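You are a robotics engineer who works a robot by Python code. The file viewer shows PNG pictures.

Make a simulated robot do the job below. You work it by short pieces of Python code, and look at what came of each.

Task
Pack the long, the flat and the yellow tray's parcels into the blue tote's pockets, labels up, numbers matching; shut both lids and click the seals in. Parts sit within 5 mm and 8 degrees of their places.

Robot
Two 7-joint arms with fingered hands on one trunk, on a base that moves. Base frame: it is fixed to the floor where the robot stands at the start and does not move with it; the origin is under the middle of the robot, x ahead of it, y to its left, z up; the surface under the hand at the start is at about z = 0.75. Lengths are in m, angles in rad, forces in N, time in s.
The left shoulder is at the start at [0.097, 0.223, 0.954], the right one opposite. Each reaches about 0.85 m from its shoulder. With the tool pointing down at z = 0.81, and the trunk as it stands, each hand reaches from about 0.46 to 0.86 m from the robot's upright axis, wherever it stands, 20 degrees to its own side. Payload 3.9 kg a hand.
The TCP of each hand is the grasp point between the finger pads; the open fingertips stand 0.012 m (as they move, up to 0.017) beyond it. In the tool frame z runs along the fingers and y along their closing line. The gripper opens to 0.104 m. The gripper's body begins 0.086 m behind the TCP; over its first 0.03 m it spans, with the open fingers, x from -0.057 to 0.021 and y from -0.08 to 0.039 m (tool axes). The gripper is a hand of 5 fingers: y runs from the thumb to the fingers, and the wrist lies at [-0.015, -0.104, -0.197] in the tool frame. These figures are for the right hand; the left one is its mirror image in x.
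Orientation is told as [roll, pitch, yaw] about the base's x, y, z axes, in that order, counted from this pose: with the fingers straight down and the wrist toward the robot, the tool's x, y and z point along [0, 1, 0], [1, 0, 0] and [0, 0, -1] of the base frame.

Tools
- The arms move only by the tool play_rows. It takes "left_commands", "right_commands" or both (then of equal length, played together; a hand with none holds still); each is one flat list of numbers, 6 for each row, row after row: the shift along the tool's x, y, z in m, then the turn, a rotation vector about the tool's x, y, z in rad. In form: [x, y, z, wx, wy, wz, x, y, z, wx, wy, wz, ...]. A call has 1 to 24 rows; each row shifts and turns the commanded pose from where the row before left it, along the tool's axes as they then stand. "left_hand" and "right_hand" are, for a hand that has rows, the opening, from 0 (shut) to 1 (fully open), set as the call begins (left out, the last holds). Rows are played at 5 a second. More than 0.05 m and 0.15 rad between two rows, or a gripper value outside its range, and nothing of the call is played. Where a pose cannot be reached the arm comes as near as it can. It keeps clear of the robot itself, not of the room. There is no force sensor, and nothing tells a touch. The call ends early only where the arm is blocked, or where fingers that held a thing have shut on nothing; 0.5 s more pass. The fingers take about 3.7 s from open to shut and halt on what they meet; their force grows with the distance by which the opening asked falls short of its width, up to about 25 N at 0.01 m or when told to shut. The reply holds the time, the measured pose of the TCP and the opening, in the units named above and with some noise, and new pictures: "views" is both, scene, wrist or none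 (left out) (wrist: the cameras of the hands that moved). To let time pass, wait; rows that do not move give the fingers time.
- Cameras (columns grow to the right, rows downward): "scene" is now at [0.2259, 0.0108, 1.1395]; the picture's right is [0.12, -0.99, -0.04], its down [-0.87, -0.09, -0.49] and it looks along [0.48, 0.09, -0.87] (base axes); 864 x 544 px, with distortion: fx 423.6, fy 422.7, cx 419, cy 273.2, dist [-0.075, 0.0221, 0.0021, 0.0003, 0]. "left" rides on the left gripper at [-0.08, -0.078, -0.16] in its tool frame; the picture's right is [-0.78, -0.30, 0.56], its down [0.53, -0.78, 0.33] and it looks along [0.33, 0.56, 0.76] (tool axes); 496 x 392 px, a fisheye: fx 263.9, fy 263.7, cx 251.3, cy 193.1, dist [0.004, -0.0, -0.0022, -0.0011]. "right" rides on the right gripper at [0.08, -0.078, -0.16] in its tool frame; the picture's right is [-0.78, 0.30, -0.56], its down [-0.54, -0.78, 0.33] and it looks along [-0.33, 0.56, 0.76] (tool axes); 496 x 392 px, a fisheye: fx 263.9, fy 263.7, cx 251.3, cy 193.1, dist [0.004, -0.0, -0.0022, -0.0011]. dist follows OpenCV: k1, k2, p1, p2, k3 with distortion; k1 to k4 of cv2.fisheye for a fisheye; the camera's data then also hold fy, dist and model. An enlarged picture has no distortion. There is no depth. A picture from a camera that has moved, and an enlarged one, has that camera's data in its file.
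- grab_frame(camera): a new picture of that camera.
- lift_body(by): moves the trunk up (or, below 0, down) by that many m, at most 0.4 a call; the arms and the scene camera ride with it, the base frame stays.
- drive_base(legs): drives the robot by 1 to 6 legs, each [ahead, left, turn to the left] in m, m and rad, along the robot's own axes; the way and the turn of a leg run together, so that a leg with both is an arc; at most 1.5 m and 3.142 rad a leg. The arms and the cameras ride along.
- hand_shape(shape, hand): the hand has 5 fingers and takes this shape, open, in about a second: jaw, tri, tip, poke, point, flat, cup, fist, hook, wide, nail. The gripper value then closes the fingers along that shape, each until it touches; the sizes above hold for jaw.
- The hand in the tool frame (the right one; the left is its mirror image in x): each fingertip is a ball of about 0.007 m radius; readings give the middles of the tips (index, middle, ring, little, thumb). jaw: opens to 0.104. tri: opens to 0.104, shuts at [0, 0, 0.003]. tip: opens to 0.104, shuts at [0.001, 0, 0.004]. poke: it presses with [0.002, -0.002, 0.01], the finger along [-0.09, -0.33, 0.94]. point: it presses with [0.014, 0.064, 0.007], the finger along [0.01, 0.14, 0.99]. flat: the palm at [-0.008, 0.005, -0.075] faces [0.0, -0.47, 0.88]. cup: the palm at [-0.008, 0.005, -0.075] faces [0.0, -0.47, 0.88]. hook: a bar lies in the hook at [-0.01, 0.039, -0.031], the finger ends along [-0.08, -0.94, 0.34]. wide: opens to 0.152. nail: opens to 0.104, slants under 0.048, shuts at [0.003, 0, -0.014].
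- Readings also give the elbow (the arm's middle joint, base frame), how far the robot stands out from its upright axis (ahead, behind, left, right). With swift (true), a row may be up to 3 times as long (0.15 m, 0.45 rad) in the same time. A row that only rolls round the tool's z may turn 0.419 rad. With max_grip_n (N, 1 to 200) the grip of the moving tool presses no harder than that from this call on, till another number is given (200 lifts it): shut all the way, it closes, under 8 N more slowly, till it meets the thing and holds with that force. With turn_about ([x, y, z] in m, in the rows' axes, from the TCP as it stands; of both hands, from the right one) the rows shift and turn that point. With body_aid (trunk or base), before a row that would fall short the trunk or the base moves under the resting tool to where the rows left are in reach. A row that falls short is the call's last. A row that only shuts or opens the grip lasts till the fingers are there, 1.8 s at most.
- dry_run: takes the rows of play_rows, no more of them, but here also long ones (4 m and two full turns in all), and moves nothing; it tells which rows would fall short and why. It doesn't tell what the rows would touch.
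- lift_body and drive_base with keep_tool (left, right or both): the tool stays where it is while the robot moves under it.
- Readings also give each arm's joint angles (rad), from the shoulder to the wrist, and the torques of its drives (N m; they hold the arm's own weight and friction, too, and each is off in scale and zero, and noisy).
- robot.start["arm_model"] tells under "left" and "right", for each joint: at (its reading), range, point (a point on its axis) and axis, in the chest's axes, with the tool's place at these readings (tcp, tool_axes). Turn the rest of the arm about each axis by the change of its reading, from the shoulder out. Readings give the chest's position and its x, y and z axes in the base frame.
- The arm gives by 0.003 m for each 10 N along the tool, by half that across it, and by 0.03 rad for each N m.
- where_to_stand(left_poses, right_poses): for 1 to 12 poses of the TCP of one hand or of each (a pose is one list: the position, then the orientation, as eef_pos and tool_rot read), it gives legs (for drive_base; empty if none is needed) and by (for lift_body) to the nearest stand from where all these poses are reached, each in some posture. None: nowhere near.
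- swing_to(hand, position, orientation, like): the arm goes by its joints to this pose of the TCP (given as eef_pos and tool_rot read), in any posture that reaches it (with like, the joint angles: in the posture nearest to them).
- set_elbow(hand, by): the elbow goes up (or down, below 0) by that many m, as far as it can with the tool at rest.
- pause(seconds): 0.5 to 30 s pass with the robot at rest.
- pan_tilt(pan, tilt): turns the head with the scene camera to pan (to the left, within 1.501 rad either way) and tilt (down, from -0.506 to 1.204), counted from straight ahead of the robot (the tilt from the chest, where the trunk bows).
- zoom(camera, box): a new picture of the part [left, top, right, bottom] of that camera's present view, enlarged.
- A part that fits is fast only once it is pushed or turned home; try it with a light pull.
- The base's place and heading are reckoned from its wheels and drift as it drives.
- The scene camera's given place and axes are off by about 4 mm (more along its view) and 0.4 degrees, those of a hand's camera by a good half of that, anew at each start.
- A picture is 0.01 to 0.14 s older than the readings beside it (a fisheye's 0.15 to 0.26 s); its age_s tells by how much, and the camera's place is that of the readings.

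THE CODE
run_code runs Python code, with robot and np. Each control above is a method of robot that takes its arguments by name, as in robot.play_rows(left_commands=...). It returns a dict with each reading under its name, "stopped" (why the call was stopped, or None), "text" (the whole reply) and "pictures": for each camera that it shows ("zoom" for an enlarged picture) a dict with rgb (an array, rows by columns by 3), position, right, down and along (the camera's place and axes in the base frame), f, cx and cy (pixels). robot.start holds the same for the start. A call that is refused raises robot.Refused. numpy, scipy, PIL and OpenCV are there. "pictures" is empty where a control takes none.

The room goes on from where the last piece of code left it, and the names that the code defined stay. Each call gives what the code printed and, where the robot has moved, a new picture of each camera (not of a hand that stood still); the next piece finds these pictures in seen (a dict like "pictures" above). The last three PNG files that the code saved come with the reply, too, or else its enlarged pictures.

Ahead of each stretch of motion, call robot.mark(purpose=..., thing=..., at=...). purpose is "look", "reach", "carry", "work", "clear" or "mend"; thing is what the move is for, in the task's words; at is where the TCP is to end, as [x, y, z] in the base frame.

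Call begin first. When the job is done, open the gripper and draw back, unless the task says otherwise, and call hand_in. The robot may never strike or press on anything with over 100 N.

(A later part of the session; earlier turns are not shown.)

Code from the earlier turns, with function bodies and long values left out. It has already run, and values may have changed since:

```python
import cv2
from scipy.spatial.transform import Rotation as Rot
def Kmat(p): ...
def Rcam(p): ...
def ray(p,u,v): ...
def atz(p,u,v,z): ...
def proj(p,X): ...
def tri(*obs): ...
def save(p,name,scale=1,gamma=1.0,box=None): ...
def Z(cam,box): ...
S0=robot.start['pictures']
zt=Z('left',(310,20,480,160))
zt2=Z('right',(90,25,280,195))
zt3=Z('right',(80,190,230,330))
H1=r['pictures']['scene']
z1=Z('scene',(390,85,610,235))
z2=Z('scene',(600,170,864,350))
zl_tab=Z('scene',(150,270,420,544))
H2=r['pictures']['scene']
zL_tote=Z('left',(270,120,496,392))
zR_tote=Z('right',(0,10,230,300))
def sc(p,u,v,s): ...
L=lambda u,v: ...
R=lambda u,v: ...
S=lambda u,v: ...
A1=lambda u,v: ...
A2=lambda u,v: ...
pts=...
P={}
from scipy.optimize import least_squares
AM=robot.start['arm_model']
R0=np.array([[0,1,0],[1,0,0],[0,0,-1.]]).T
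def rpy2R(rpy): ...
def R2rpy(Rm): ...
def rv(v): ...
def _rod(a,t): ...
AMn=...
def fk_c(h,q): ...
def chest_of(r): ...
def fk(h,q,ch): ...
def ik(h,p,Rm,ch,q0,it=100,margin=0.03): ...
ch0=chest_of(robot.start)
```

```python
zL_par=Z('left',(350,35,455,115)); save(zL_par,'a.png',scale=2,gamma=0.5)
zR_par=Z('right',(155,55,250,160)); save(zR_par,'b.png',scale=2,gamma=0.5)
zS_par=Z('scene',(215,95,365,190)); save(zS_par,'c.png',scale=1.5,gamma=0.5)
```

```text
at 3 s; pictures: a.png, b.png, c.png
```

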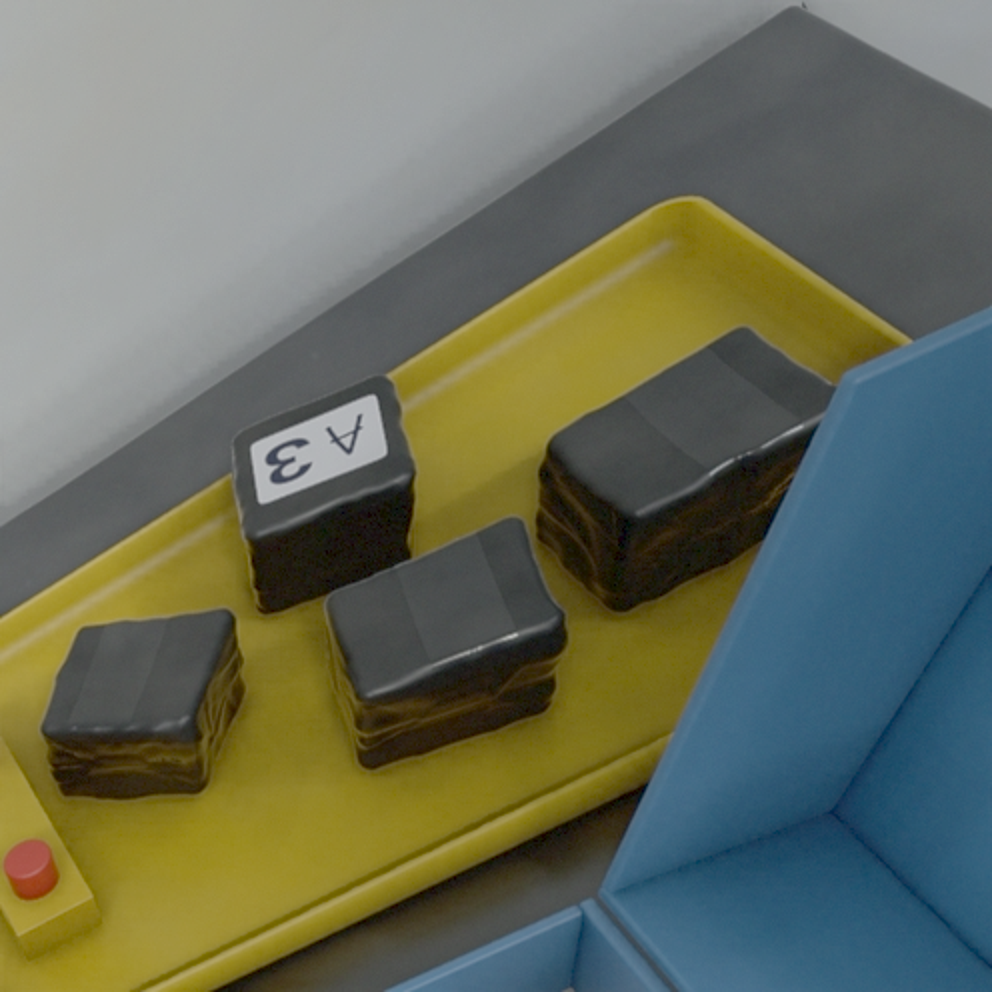

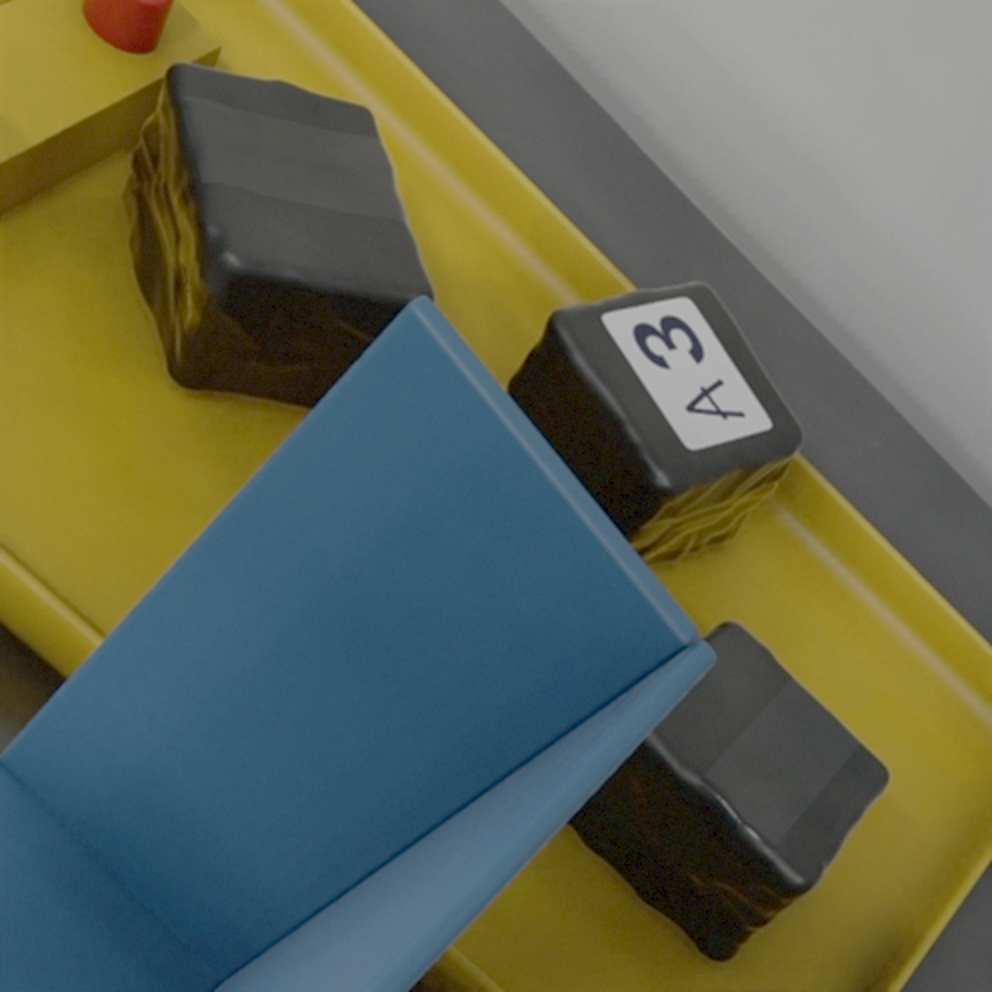

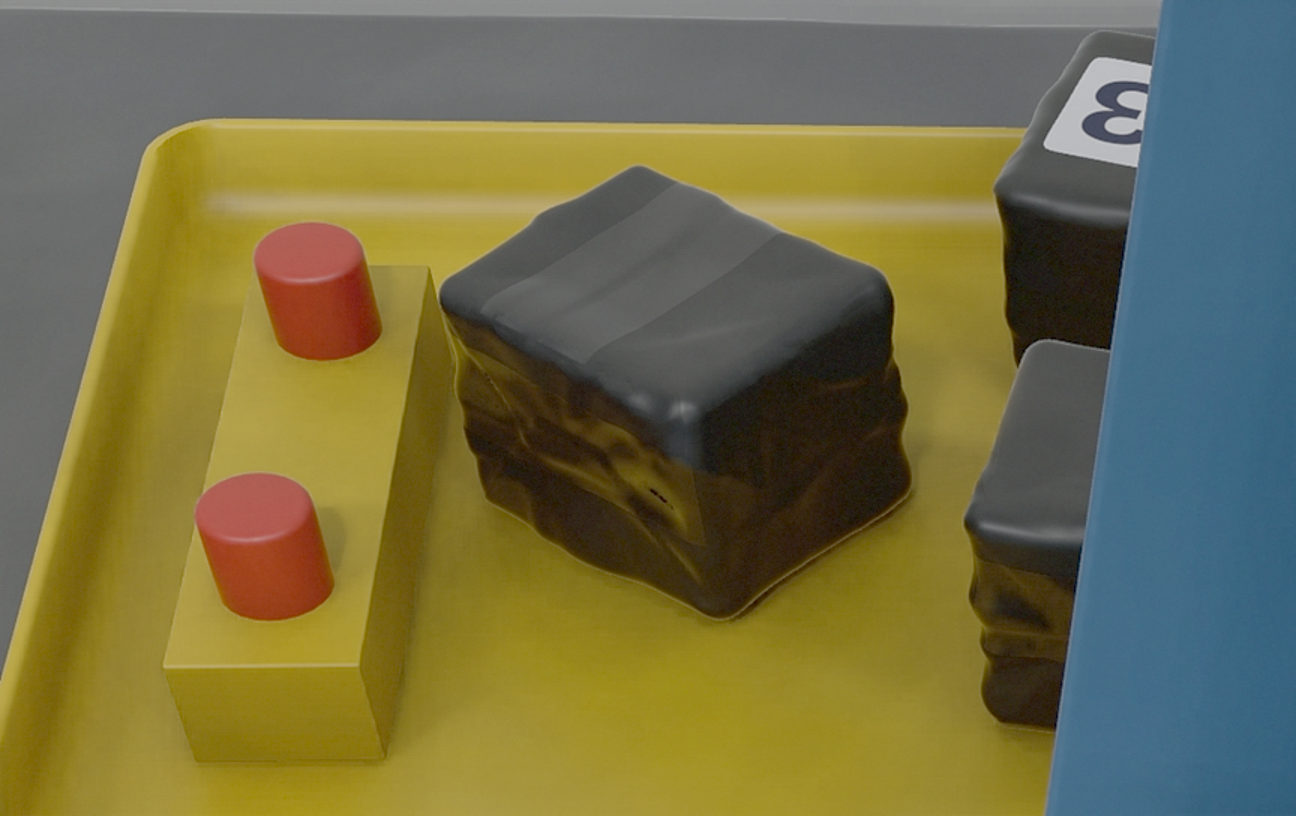

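```python
from scipy.ndimage import map_coordinates,gaussian_filter,gaussian_filter1d
CAL={'scene':np.zeros(6),'left':np.zeros(6),'right':np.zeros(6)}
def cal(p,c=None,extra=None):
    c=CAL[p['cam']] if c is None else c
    q=dict(p);Rc=Rot.from_matrix(np.array([p['raw'][1],p['raw'][2],p['raw'][3]]).T).as_matrix()
    q['position']=p['raw'][0]+Rc@c[:3];Rn=Rc@rv(c[3:]);q['right'],q['down'],q['along']=Rn.T
    return q
def tag(p,cam):
    if 'raw' not in p: p['raw']=[np.array(p[k],float) for k in('position','right','down','along')]
    p['cam']=cam;return p
def Z(cam,box):
    r=robot.zoom(camera=cam,box=[int(b) for b in box]); return cal(tag(r['pictures']['zoom'],cam))
def G(cam):
    return cal(tag(robot.grab_frame(camera=cam)['pictures'][cam],cam))
def Zat(cam,X,half,p=None):
    p=p or G(cam);u,v=proj(p,X)[0];H,W=p['rgb'].shape[:2]
    hv=half*(H/W if cam=='scene' else 1)
    u=np.clip(u,half,W-half);v=np.clip(v,hv,H-hv)
    return Z(cam,(round(u-half),round(v-hv),round(u+half),round(v+hv)))
for p in (S0['scene'],H1,H2,z1,z2,zl_tab,zS_par):tag(p,'scene')
for p in (S0['left'],zt,zL_tote,zL_par):tag(p,'left')
for p in (S0['right'],zt2,zt3,zR_tote,zR_par):tag(p,'right')
zL1=Z('left',(300,140,470,290));zL2=Z('left',(320,220,496,370));zR1=Z('right',(0,40,140,190));zR2=Z('right',(0,140,110,280))
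zS1=Z('scene',(0,230,340,400));zS2=Z('scene',(60,350,350,544))
def montage(ps,name,gamma=0.6,h=None):
    ims=[np.asarray(p['rgb'] if isinstance(p,dict) else p) for p in ps];h=h or max(i.shape[0] for i in ims)
    ims=[cv2.resize(i,(int(i.shape[1]*h/i.shape[0]),h),interpolation=cv2.INTER_CUBIC) if i.shape[0]!=h else i for i in ims]
    save(np.hstack(ims),name,gamma=gamma)
montage([zL1,zL2,zR1,zR2],'a.png');montage([zS1,zS2],'b.png')
```

```text
at 3 s; pictures: a.png, b.png
```

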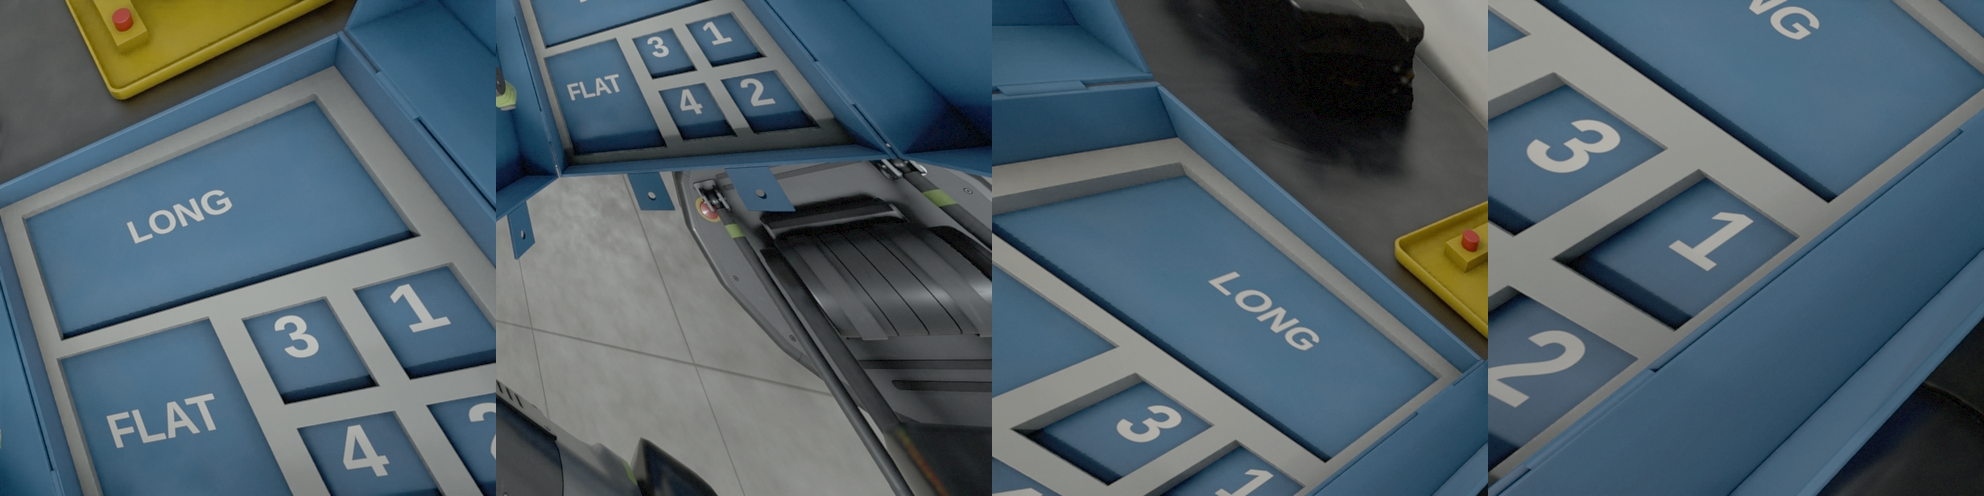

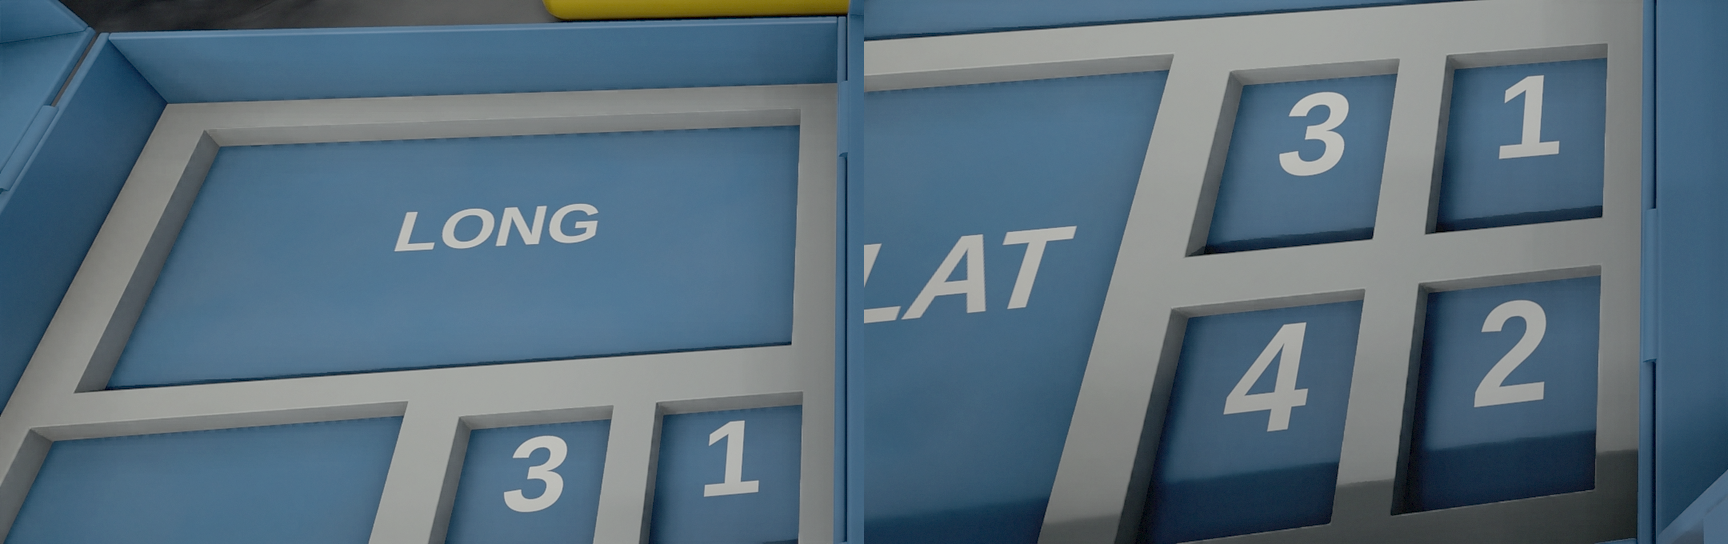

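```python
names=['long','flat','3','1','4','2']
cobs=[]
def addc(p,s,d):
    for k,(u,v) in d.items():
        n,c=k.split();cobs.append((p,n,c,(u+0.5)/s-0.5,(v+0.5)/s-0.5))
addc(S0['scene'],1.5,{'long FL':(447,210),'long FR':(757,267),'long NR':(723,407),'long NL':(376,328),'flat FL':(358,341),'flat FR':(515,377),'flat NR':(424,586),
'3 FL':(539,394),'3 FR':(615,410),'3 NR':(588,493),'3 NL':(506,472),'1 FL':(639,419),'1 FR':(722,437),'1 NR':(702,523),'1 NL':(614,501),'4 FL':(496,495),'4 FR':(579,517),'4 NR':(546,615),'4 NL':(457,589),'2 FL':(606,525),'2 FR':(694,549),'2 NR':(669,652),'2 NL':(574,623)})
addc(zS1,1,{'long FL':(205,130),'long FR':(801,109),'long NR':(792,345),'long NL':(74,393),'flat FL':(30,429),'flat FR':(407,401)})
addc(zS2,1,{'3 FL':(367,70),'3 FR':(535,59),'3 NR':(509,239),'3 NL':(320,257),'1 FL':(582,54),'1 FR':(744,44),'1 NR':(738,217),'1 NL':(560,234),'4 FL':(307,308),'4 FR':(501,289),'4 NR':(467,524),'2 FL':(555,283),'2 FR':(737,265),'2 NR':(731,489),'2 NL':(527,516)})
addc(zL1,1,{'long FL':(22,217),'long FR':(315,94),'long NR':(419,235),'long NL':(62,339),'flat FL':(58,357),'flat FR':(211,313),'3 FL':(242,320),'3 FR':(326,296),'3 NR':(378,385),'3 NL':(284,404),'1 FL':(352,289),'1 FR':(449,262),'1 NL':(410,379),'4 FL':(296,428),'4 FR':(392,410),'2 FL':(426,404)})
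addc(zR1,1,{'long FL':(190,163),'long FR':(451,377),'long NR':(334,462),'flat FR':(126,346),'3 NL':(18,429)})
addc(zR2,1,{'3 FL':(65,73),'3 FR':(179,147),'3 NR':(45,234),'1 FL':(213,170),'1 FR':(311,236),'1 NR':(187,329),'1 NL':(65,259),'2 FL':(26,285),'2 FR':(151,358)})
TO=np.array([0.44,0.125])
def T2W(u,v,z,yaw=None):
    yaw=TYAW if yaw is None else yaw
    c,s=np.cos(yaw),np.sin(yaw);u,v,z=np.broadcast_arrays(u,v,z)
    return np.stack([TO[0]+c*u-s*v,TO[1]+s*u+c*v,z],-1).astype(float)
def W2T(X,yaw=None):
    yaw=TYAW if yaw is None else yaw
    X=np.array(X,float);c,s=np.cos(yaw),np.sin(yaw);d=X[...,:2]-TO
    return np.stack([c*d[...,0]+s*d[...,1],-s*d[...,0]+c*d[...,1],X[...,2]],-1)
TYAW=-0.15
cams=['scene','left','right']
sig={'scene':np.array([.003,.003,.005,.005,.005,.005]),'left':np.array([.0018,.0018,.003,.003,.003,.003]),'right':np.array([.0018,.0018,.003,.003,.003,.003])}
def unpack(x): return x[0],x[1],{n:x[2+4*i:6+4*i] for i,n in enumerate(names)},{c:x[26+6*i:32+6*i] for i,c in enumerate(cams)}
def corner(pk,c): return pk[1 if c[0]=='F' else 0],pk[3 if c[1]=='L' else 2]
def res(x):
    yaw,z,pk,cc=unpack(x);r=[]
    for p,n,c,u,v in cobs:
        r+=list((proj(cal(p,cc[p['cam']]),T2W(*corner(pk[n],c),z,yaw))[0]-[u,v])/1.0)
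    for c in cams:r+=list(cc[c]/sig[c])
    return np.array(r)
x0=np.r_[-0.15,0.769,np.tile([-.05,.05,-.05,.05],6),np.zeros(18)]
s=least_squares(res,x0);yaw,z,pk,cc=unpack(s.x);print(yaw,z,np.sqrt(np.mean(s.fun**2)))
for n in names:print(n,pk[n],'size',pk[n][1]-pk[n][0],pk[n][3]-pk[n][2])
print(cc);xs=s.x
C=np.linalg.inv(s.jac.T@s.jac);print(np.sqrt(np.diag(C))[:6])
print(np.round(s.fun,1))
```

```text
-0.16018946384373717 0.7636367409318464 1.3919345109252859
long [ 0.018   0.1459 -0.132   0.1302] size 0.12794927739560935 0.26222106631838116
flat [-0.1469  0.0045  0.0117  0.1391] size 0.15136237851100612 0.12737659626552156
3 [-0.0647 -0.0039 -0.0651 -0.0082] size 0.060832959819410566 0.056852703025442895
1 [-0.0659 -0.0037 -0.1364 -0.0807] size 0.06216220976202812 0.05576582107564136
4 [-0.1428 -0.0807 -0.0644 -0.0083] size 0.06209159961796466 0.056120699810968934
2 [-0.1428 -0.081  -0.1366 -0.0809] size 0.06178163059858585 0.0556982394273825
{'scene': array([-0.0015,  0.0051,  0.004 ,  0.0047, -0.0039,  0.0006]), 'left': array([-0.0017,  0.0025, -0.0047, -0.002 ,  0.0008,  0.0026]), 'right': array([ 0.0012, -0.    ,  0.0004, -0.0037,  0.0029,  0.0008])}
[0.0019 0.0048 0.0022 0.0033 0.0011 0.0027]
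[  0.3   0.2   0.5  -0.3  -0.1  -0.2   0.3   0.6  -0.3  -0.2   0.4   0.    0.1   0.   -0.6  -0.5   1.6   1.2   0.9   0.5  -0.4  -0.1   0.6  -1.4   0.3  -0.5
  -1.    1.   -1.    0.5   0.2  -0.5   0.9  -0.    0.2   0.7   0.2  -0.1  -0.3  -0.5   0.6  -0.6  -0.3   0.3  -0.4   0.8  -0.7  -0.3  -0.8  -0.4   0.   -1.2
   0.6  -0.3   0.1  -0.2  -0.2   0.6  -2.5   2.4   1.5   0.4   1.6  -3.    0.1  -2.5   0.4   1.6  -1.6  -0.4  -0.4   0.6   0.9   0.8   0.1   0.7  -0.3  -0.2
  -0.9  -0.3   0.6   1.2  -0.3   0.5  -0.4   0.    0.9  -0.3   0.5  -1.2   0.   -0.2   1.3   0.3   0.7   1.2   0.2   1.   -2.7   3.1  -1.1  -0.9   0.2  -0.
   1.2  -1.3  -0.8  -1.1  -0.5  -0.1   1.2   0.2  -1.    0.8  -0.3  -0.8   1.4  -0.5  -0.9   0.4  -1.4  -0.3  -1.   -1.2  -0.    0.7   2.8   0.8   4.9  -1.2
   1.4  -0.3   3.    2.4 -11.5   1.4  -1.   -1.1   1.1  -0.7   1.2   0.6   1.6  -0.4  -1.   -0.2   1.8  -1.2  -0.5   1.7   0.8   0.9  -0.8   0.1  -1.    1.4
  -1.6  -0.7   0.3   0.9   0.7  -0.    0.1  -1.2   1.    0.3]
at 3 s; pictures: none, as the robot has not moved
```

```python
TYAW=yaw
for c in cams:CAL[c]=cc[c].copy()
zL_long=Z('left',(170,85,290,195));zR_long=Z('right',(20,0,150,70));zS_flat=Z('scene',(400,235,600,395));zS_long=Z('scene',(0,40,200,190))
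zR_flat=Z('right',(85,190,215,325))
montage([zL_long,zR_long,zR_flat],'a.png',gamma=0.45,h=744);montage([zS_flat,zS_long],'b.png',gamma=0.45)
```

```text
at 3 s; pictures: b.png
```

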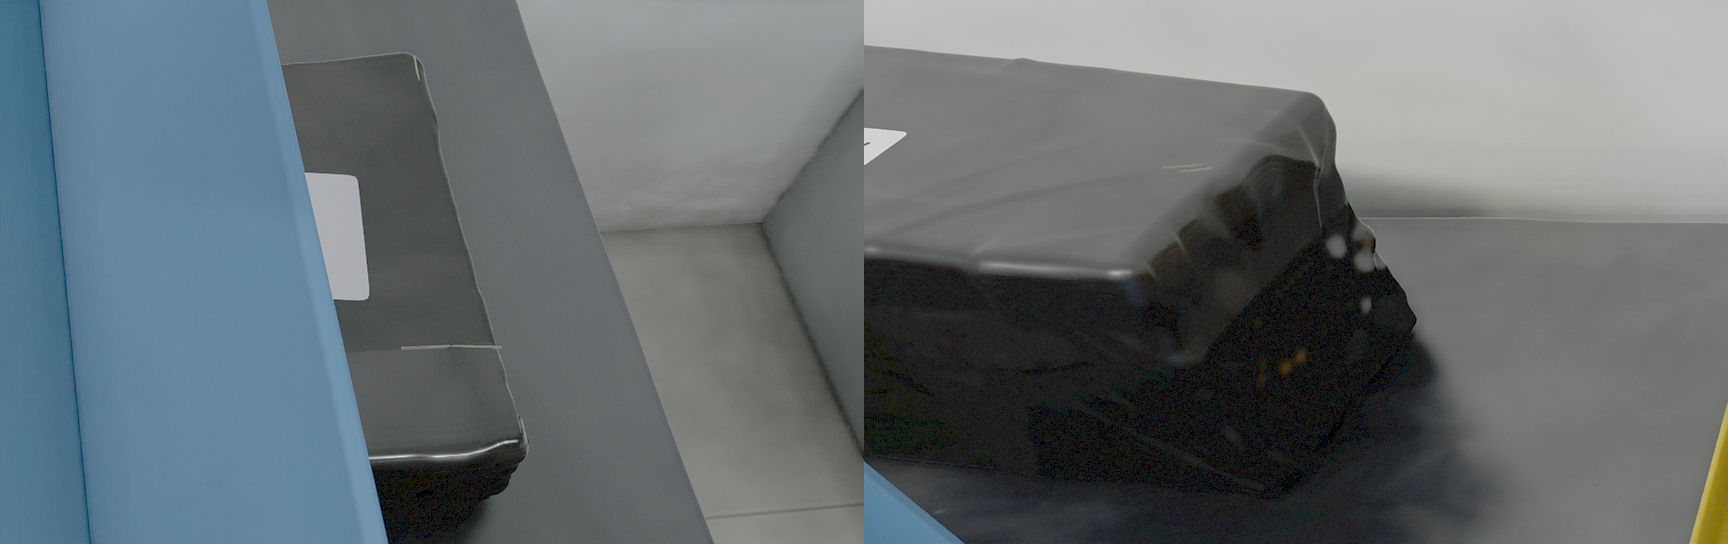

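```python
save(zL_long,'a.png',2,0.45);save(zR_long,'b.png',2,0.45);save(zR_flat,'c.png',2,0.45)
```

```text
at 3 s; pictures: a.png, b.png, c.png
```

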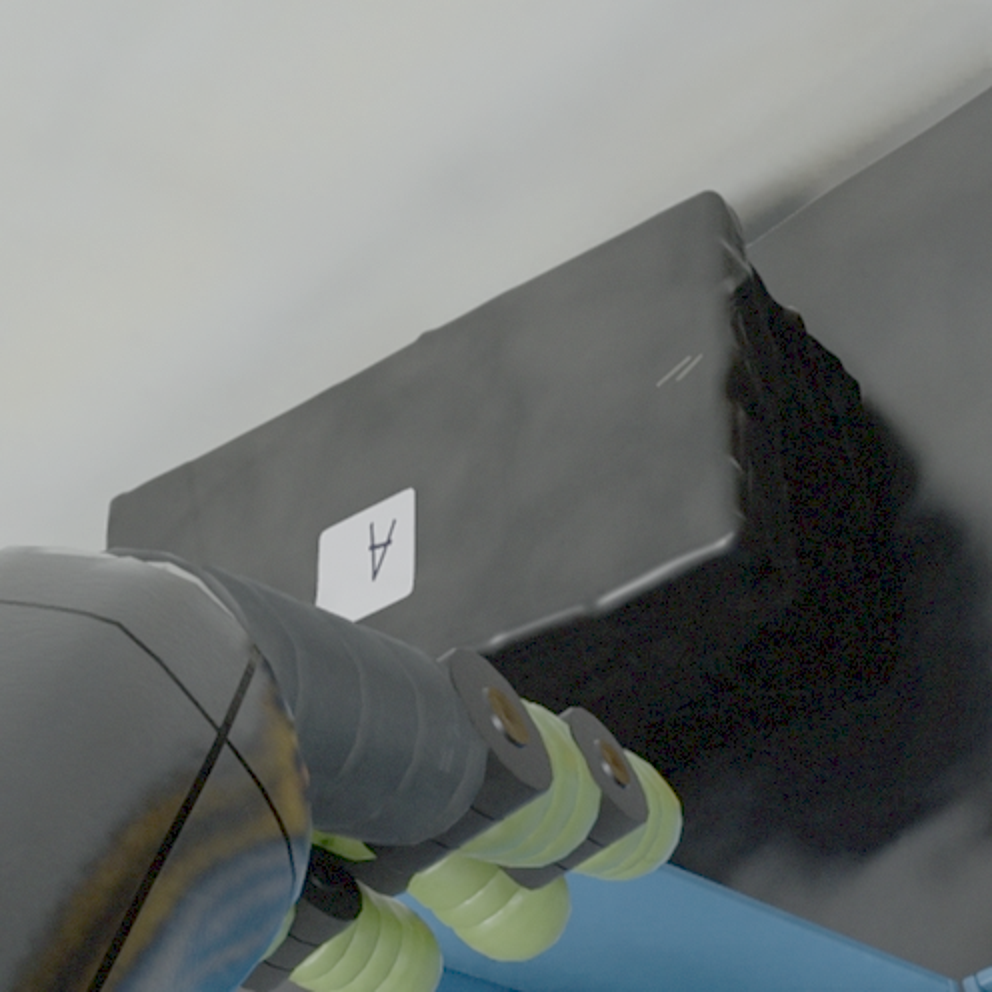

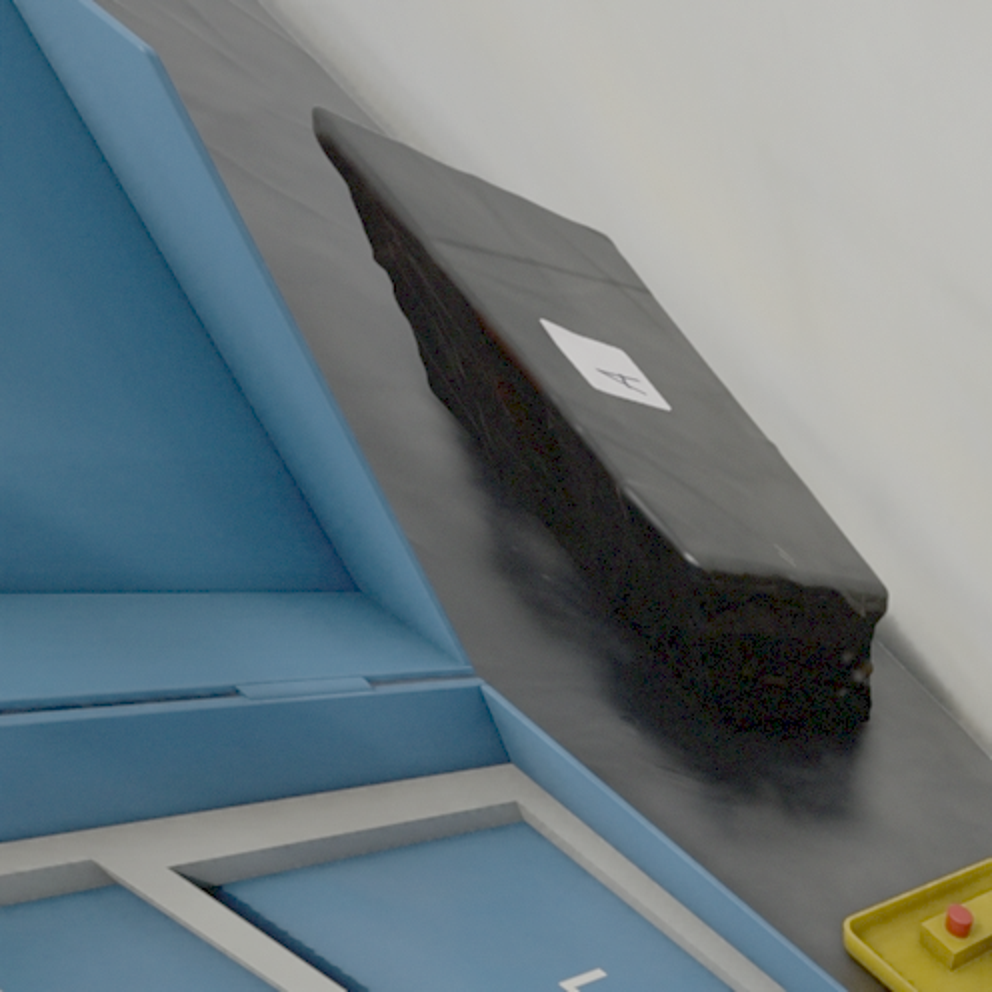

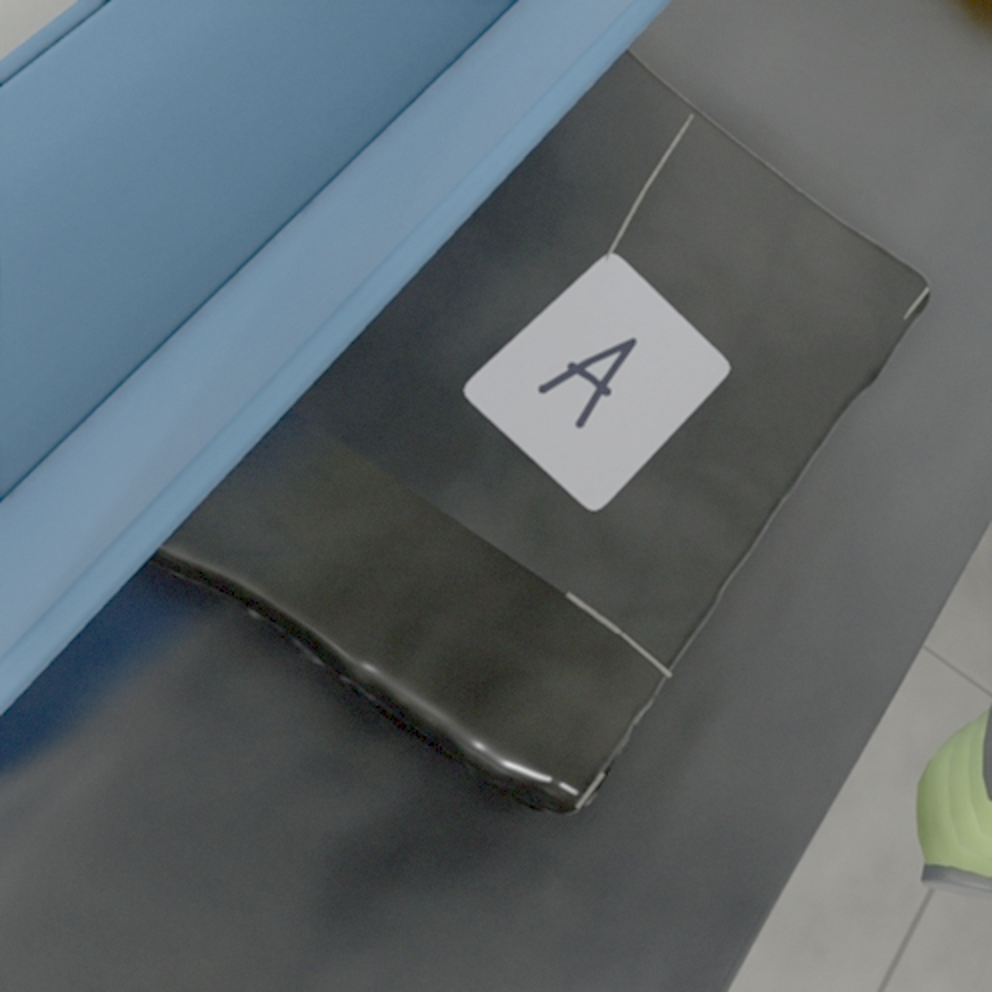

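```python
robot.mark(purpose="reach",thing="parcels (trunk up to reach over the open lids)",at=[0.457,0.213,1.179])
r=robot.lift_body(by=0.1);print(r['text']);ST=r
H3=G('scene');L3=G('left');R3=G('right')
```

```text
clock: 4.7
left_eef_pos: [0.4585, 0.213, 1.177]
left_tool_rot: [-0.002, 0.002, 0.0]
left_gripper_width: 0.1038
left_shape: jaw
left_fingertips: [[-0.0062, 0.0582, 0.0031], [0.0116, 0.059, 0.0041], [0.028, 0.0598, 0.0007], [0.043, 0.057, -0.0192], [-0.0005, -0.0591, 0.0017]]
left_joint angles: [2.049, 0.757, -0.949, 1.782, 1.424, -2.005, 0.923]
left_joint torques: [11.81, -0.99, 6.42, -1.99, -0.27, 0.54, -0.01]
left_elbow: [0.2848, 0.4375, 1.1665]
right_eef_pos: [0.4292, -0.1905, 1.0999]
right_tool_rot: [0.0, 0.003, -0.001]
right_gripper_width: 0.1039
right_shape: jaw
right_fingertips: [[0.0063, 0.0582, 0.003], [-0.0116, 0.06, 0.0041], [-0.0284, 0.0589, 0.0003], [-0.0434, 0.057, -0.0193], [0.0004, -0.0599, 0.0021]]
right_joint angles: [1.84, 0.792, -0.871, 2.082, 1.395, -2.007, 1.124]
right_joint torques: [12.54, -1.2, 5.81, -1.41, -0.61, 0.26, 0.05]
right_elbow: [0.2878, -0.4476, 1.1179]
trunk travel left (down, up): [-0.194, 0.197]
robot x, y, heading: [0.0017, 0.0017, -0.005]
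stands out: [0.534, 0.416, 0.516, 0.522]
chest position: [0.0131, 0.0004, 1.0774]
chest axes: [[0.99, 0.0, -0.1413], [0.0, 1.0, 0.0], [0.1413, 0.0, 0.99]]
head pan, tilt: [-0.3, 0.621]
at 5 s; pictures: scene, right, left
```

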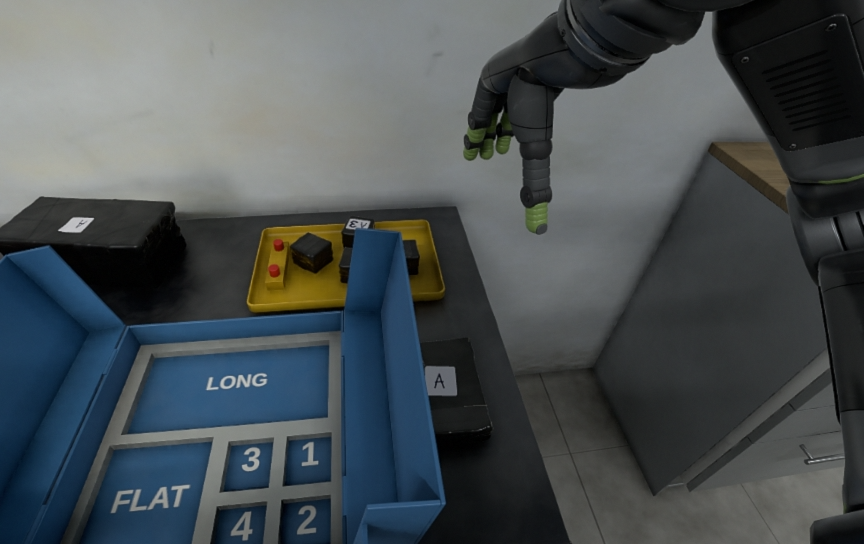

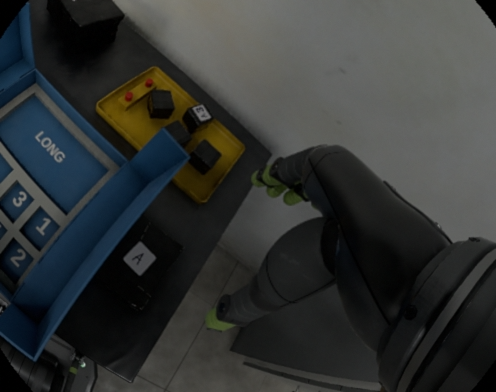

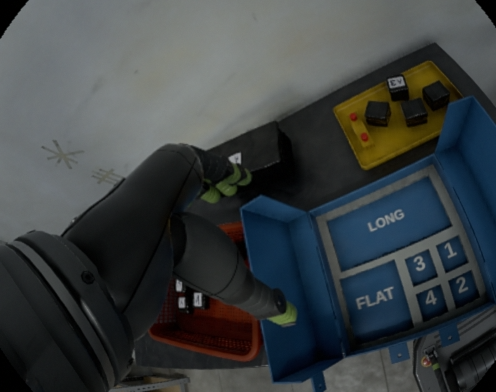

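```python
ZT=z;PK={n:pk[n].copy() for n in names}
def pkc(n,z=None): return T2W((PK[n][0]+PK[n][1])/2,(PK[n][2]+PK[n][3])/2,ZT if z is None else z)
v3=[Zat('scene',pkc('long'),130,H3),Zat('scene',pkc('3'),130,H3),Zat('left',pkc('long'),70,L3),Zat('left',T2W(-0.07,0.0,ZT),70,L3),Zat('right',pkc('long'),65,R3),Zat('right',pkc('1'),50,R3)]
views=[S0['scene'],H1,zl_tab,zS1,zS2,zL1,zL2,zR1,zR2]+v3
def edge_list(pk):
    E=[]
    for n in names:
        for side in range(4): E.append((n,side))
    return E
def edge_pts(pkn,side,t):
    u0,u1,v0,v1=pkn
    if side<2: return np.full_like(t,pkn[side]),v0+t*(v1-v0),np.array([1 if side==0 else -1,0])
    return u0+t*(u1-u0),np.full_like(t,pkn[side]),np.array([0,1 if side==2 else -1])
def find_edges(p,rng=4,skip=()):
    img=gaussian_filter(np.log(p['rgb'][...,0].astype(float)+10),0.7);rgb=p['rgb'].astype(float);H,W=img.shape;out=[]
    for n in names:
      if n in skip: continue
      for side in range(4):
        t=np.linspace(0.12,0.88,9 if n in('long','flat') else 5)
        u,v,nin=edge_pts(PK[n],side,t)
        X=T2W(u,v,ZT)
        if ((X-p['position'])@p['along']).min()<0.02: continue
        a=proj(p,X);b=proj(p,T2W(u+nin[0]*.001,v+nin[1]*.001,ZT));c=proj(p,T2W(u+nin[1]*.001,v+nin[0]*.001,ZT))
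        for i in range(len(t)):
            if not(10<a[i,0]<W-10 and 10<a[i,1]<H-10):continue
            tg=c[i]-a[i];tg/=np.linalg.norm(tg);nn=np.array([-tg[1],tg[0]]);nn*=np.sign(nn@(b[i]-a[i]))
            ss=np.arange(-rng-1,rng+1.01,0.25)
            pr=np.mean([map_coordinates(img,[a[i,1]+ss*nn[1]+k*tg[1],a[i,0]+ss*nn[0]+k*tg[0]],order=1) for k in(-2,-1,0,1,2)],0)
            g=-gaussian_filter1d(np.gradient(pr,ss),2)
            pk_=[j for j in range(4,len(g)-4) if g[j]>=g[j-1] and g[j]>g[j+1] and g[j]>0.035]
            if not pk_:continue
            j=pk_[0];d=0.5*(g[j-1]-g[j+1])/(g[j-1]-2*g[j]+g[j+1]);s_=ss[j]+0.25*d
            q=a[i]+(s_-3)*nn;col=rgb[int(round(q[1])),int(round(q[0]))]
            if col[0]<0.8*col[2] or col[0]<25:continue
            out.append((n,side,t[i],a[i]+s_*nn,nn))
    return out
def fit_all(views,rng=4,prev=None):
    obs=[find_edges(cal(p,CAL[p['cam']]+(prev[i] if prev is not None else 0)),rng) for i,p in enumerate(views)]
    def res(x):
        yaw,z,pk,cc=unpack(x);r=[]
        for i,(p,ob) in enumerate(zip(views,obs)):
            e=x[44+6*i:50+6*i];r+=list(e/np.array([.0003]*3+[.0008]*3))
            if not ob:continue
            uv=np.array([edge_pts(pk[n],sd,np.array(t))[:2] for n,sd,t,_,_ in ob],float)
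            a=proj(cal(p,cc[p['cam']]+e),T2W(uv[:,0],uv[:,1],z,yaw))
            d=np.sum((a-np.array([o[3] for o in ob]))*np.array([o[4] for o in ob]),1)/0.5
            r+=list(np.sign(d)*np.sqrt(np.log1p(d*d/2)*2))
        for c in cams:r+=list(cc[c]/sig[c])
        return np.array(r)
    x0=np.r_[TYAW,ZT,np.concatenate([PK[n] for n in names]),np.concatenate([CAL[c] for c in cams]),np.zeros(6*len(views)) if prev is None else prev.ravel()]
    s=least_squares(res,x0,x_scale=0.001);return s,obs
prev=None
for rng in (5,3,2):
    s,obs=fit_all(views,rng,prev);TYAW,ZT,pk,cc=unpack(s.x);PK={n:pk[n].copy() for n in names}
    for c in cams:CAL[c]=cc[c].copy()
    prev=s.x[44:].reshape(-1,6)
    print(rng,[len(o) for o in obs],np.sqrt(np.mean(s.fun**2)),TYAW,ZT)
for n in names:print(n,pk[n],'size %.4f %.4f'%(pk[n][1]-pk[n][0],pk[n][3]-pk[n][2]))
print(CAL);print(prev*1000)
C=np.linalg.inv(s.jac.T@s.jac);print(np.sqrt(np.diag(C))[:6],np.sqrt(np.diag(C))[26:44])
```

```text
5 [152, 112, 43, 75, 97, 114, 114, 74, 58, 69, 101, 104, 122, 84, 80] 0.7317876621311008 -0.1601463082180034 0.7681778176147551
3 [152, 112, 47, 75, 96, 113, 113, 74, 57, 70, 101, 111, 125, 86, 78] 0.7353503781092471 -0.16016034632978976 0.7682053373173443
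2 [152, 112, 47, 75, 96, 108, 113, 72, 57, 70, 101, 107, 123, 85, 77] 0.7074867910983422 -0.16020854941396698 0.7680972778786648
long [ 0.0171  0.1443 -0.1313  0.1296] size 0.1272 0.2609
flat [-0.1473  0.0038  0.0112  0.1386] size 0.1512 0.1274
3 [-0.0655 -0.0041 -0.0645 -0.0088] size 0.0614 0.0557
1 [-0.0656 -0.0042 -0.1363 -0.0806] size 0.0613 0.0557
4 [-0.1424 -0.0808 -0.0645 -0.0088] size 0.0616 0.0558
2 [-0.1425 -0.0809 -0.1363 -0.0806] size 0.0616 0.0558
{'scene': array([-0.0013,  0.0028,  0.0028,  0.003 , -0.0059, -0.0005]), 'left': array([-0.0013,  0.0015, -0.0036, -0.0043,  0.0048,  0.0044]), 'right': array([ 0.0007,  0.0004,  0.0021, -0.0003, -0.0014, -0.0001])}
[[ 0.0978 -0.0016 -0.0696 -0.0801  0.2685  0.2187]
 [-0.0349 -0.0225 -0.154  -0.1847  0.4689  0.2273]
 [ 0.0109 -0.0216  0.1402  0.0194 -0.0743  0.2142]
 [-0.0636  0.0344 -0.0321  0.239   0.0014 -0.0864]
 [ 0.1307 -0.0834  0.0592  0.0482 -0.4139 -0.0866]
 [-0.0973  0.0077  0.5421  0.2355 -1.4791 -0.3743]
 [-0.3657 -0.2     0.0338  0.4956 -1.1662 -0.0087]
 [ 0.1281 -0.325   0.1512  1.1017  0.4107  0.7734]
 [-0.1293 -0.3764  0.1735  0.7745  0.3026  0.8526]
 [-0.0762  0.1088  0.0012  0.0673 -0.1578 -0.1644]
 [-0.0772  0.0134  0.0651 -0.0339 -0.2437 -0.3358]
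 [ 0.3519  0.1819 -0.0825 -0.3078  1.5843  0.4067]
 [ 0.076   0.0512 -0.529  -0.7301  1.4034  0.288 ]
 [ 0.0947  0.3653 -0.1526 -0.718  -0.4139 -0.9449]
 [-0.0734  0.3477 -0.1514 -1.1813 -0.402  -0.686 ]]
[0.0015 0.0012 0.0008 0.001  0.0007 0.0008] [0.0005 0.0009 0.0007 0.0008 0.0013 0.0011 0.001  0.001  0.001  0.0016 0.0016 0.0015 0.001  0.0008 0.001  0.0013 0.0014 0.0014]
at 5 s; pictures: 044_zoom.png, 045_zoom.png, 046_zoom.png
```

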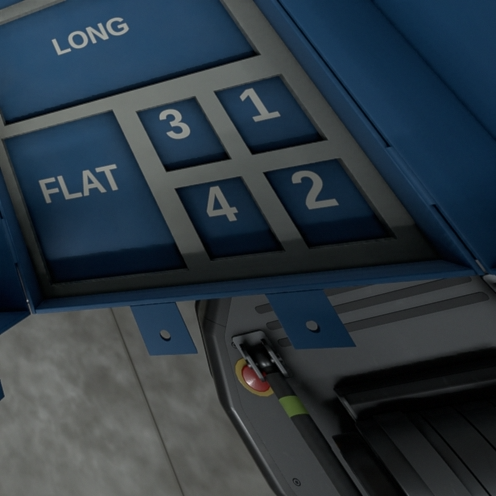

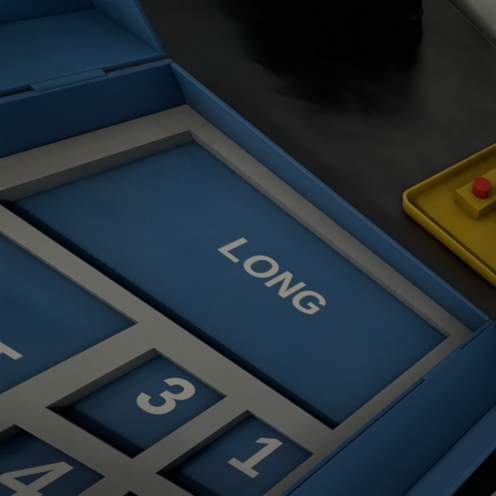

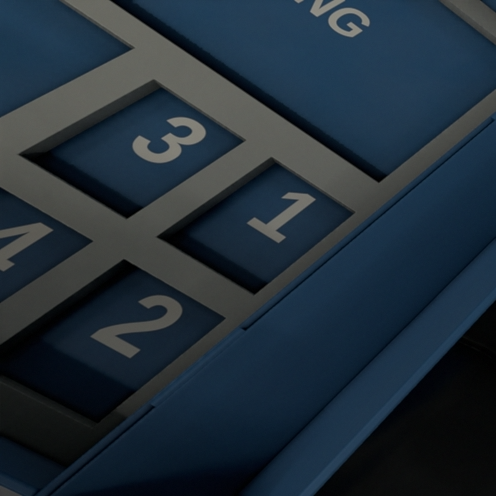

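```python
for k,o in pts.items():
    X,e=tri(*[(cal(p),u,v) for p,u,v in o]); P[k]=X; print(k,X,'T',W2T(X),np.round(np.array(e)*1000,1))
H3=cal(H3);L3=cal(L3);R3=cal(R3)
tc=np.array([0.74,-0.11,0.78])
zS3=Zat('scene',tc,90,H3);zL3=Zat('left',tc,52,L3);zR3=Zat('right',tc+[0,0.02,0],55,R3)
zS3l=Z('scene',(0,180,200,306));zS3f=Zat('scene',[0.47,-0.2,0.78],100,H3);zR3f=Zat('right',[0.47,-0.2,0.78],65,R3)
save(zS3,'a.png',1.5,0.5);save(zL3,'b.png',2,0.5);save(zR3,'c.png',2,0.5)
```

```text
long FL [0.5992 0.2279 0.7691] T [0.1408 0.127  0.7691] [2.3 2.  1.9]
long FR [ 0.5606 -0.0278  0.7682] T [ 0.1434 -0.1316  0.7682] [0.9 1.1 1. ]
long NL [0.4786 0.2509 0.767 ] T [0.018  0.1304 0.767 ] [2.2 2.2 0.2]
long NR [ 0.4351 -0.0074  0.7691] T [ 0.0163 -0.1315  0.7691] [1.  1.1 0.1]
3FL [0.4331 0.1158 0.7684] T [-0.0053 -0.0101  0.7684] [0.9 0.9 0.7]
3NR [0.3656 0.0716 0.7669] T [-0.0649 -0.0646  0.7669] [1.5 1.3 1. ]
2NR [0.2787 0.0123 0.7677] T [-0.1413 -0.137   0.7677] [0.9 0.8 1. ]
2FL [0.3461 0.057  0.7686] T [-0.0818 -0.0821  0.7686] [0.4 0.7 1. ]
flatFR [0.4434 0.1343 0.7707] T [0.0018 0.0097 0.7707] [0.7 0.8 0.9]
flatFL [0.4632 0.2575 0.7704] T [0.0018 0.1345 0.7704] [0.7 0.9 1. ]
flatNR [0.297  0.1596 0.7678] T [-0.1467  0.0114  0.7678] [0.1 0.1]
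rimFL [0.6189 0.2447 0.8139] T [0.1576 0.1467 0.8139] [1.6 2.1 2.9]
rimFR [ 0.5742 -0.0542  0.8121] T [ 0.1611 -0.1555  0.8121] [1.6 1.7 0.9]
rimNL [0.3063 0.3033 0.8077] T [-0.1604  0.1547  0.8077] [0.5 0.5]
rimNR [ 0.2557 -0.0036  0.7982] T [-0.1614 -0.1564  0.7982] [1.2 1.2]
holeL [0.266  0.2025 0.8113] T [-0.1842  0.0488  0.8113] [0.1 0.1]
holeR [0.2495 0.104  0.8117] T [-0.1847 -0.0511  0.8117] [0.1 0.1]
lidholeL [0.2859 0.3268 0.9147] T [-0.1844  0.1747  0.9147] [0.2 0.2]
Rlid far a [ 0.5715 -0.0832  0.9614] T [ 0.1631 -0.1845  0.9614] [0.5 0.2 0.4 0.3]
Rlid far b [ 0.5619 -0.1373  0.9526] T [ 0.1622 -0.2395  0.9526] [0.3 0.1 0.1 0.3]
Rlid near b [ 0.2411 -0.0841  0.9567] T [-0.163  -0.2382  0.9567] [0.1 0.1]
Llid near b [0.3195 0.385  0.9509] T [-0.1604  0.2375  0.9509] [0.7 0.7]
Llid near a [0.3109 0.3292 0.9636] T [-0.16    0.181   0.9636] [0.5 0.5]
Llid far a [0.6293 0.2781 0.9614] T [0.1624 0.1813 0.9614] [0.4 0.4]
seal1 [0.7165 0.0426 0.7935] T [ 0.2861 -0.0372  0.7935] [1.3 1.1 0.2 1.1 1.  1.6]
seal2 [0.7868 0.0316 0.7918] T [ 0.3573 -0.0369  0.7918] [2.  1.1 0.8 0.8 1.6]
long top NR [0.7598 0.2434 0.8487] T [0.2968 0.1679 0.8487] [0.5 0.5]
long top FR [0.869  0.202  0.8512] T [0.4113 0.1444 0.8512] [3.3 3.3]
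long top FL [0.9539 0.4426 0.8534] T [0.4567 0.3956 0.8534] [0.7 0.7]
long top NL [0.842  0.4896 0.8502] T [0.3387 0.424  0.8502] [1.9 1.9]
table FR [ 0.8652 -0.3443  0.7562] T [ 0.4946 -0.3955  0.7562] [0.8 1.6 1.4]
tray NL [0.6599 0.0882 0.7752] T [ 0.223  -0.0013  0.7752] [2.5 3.1 1.7]
tray FL [0.8567 0.0561 0.7744] T [ 0.4223 -0.0015  0.7744] [0.9 0.9 1.7]
tray FR [ 0.8008 -0.2578  0.7781] T [ 0.4173 -0.3203  0.7781] [1.5 1.5]
at 5 s; pictures: a.png, b.png, c.png
```

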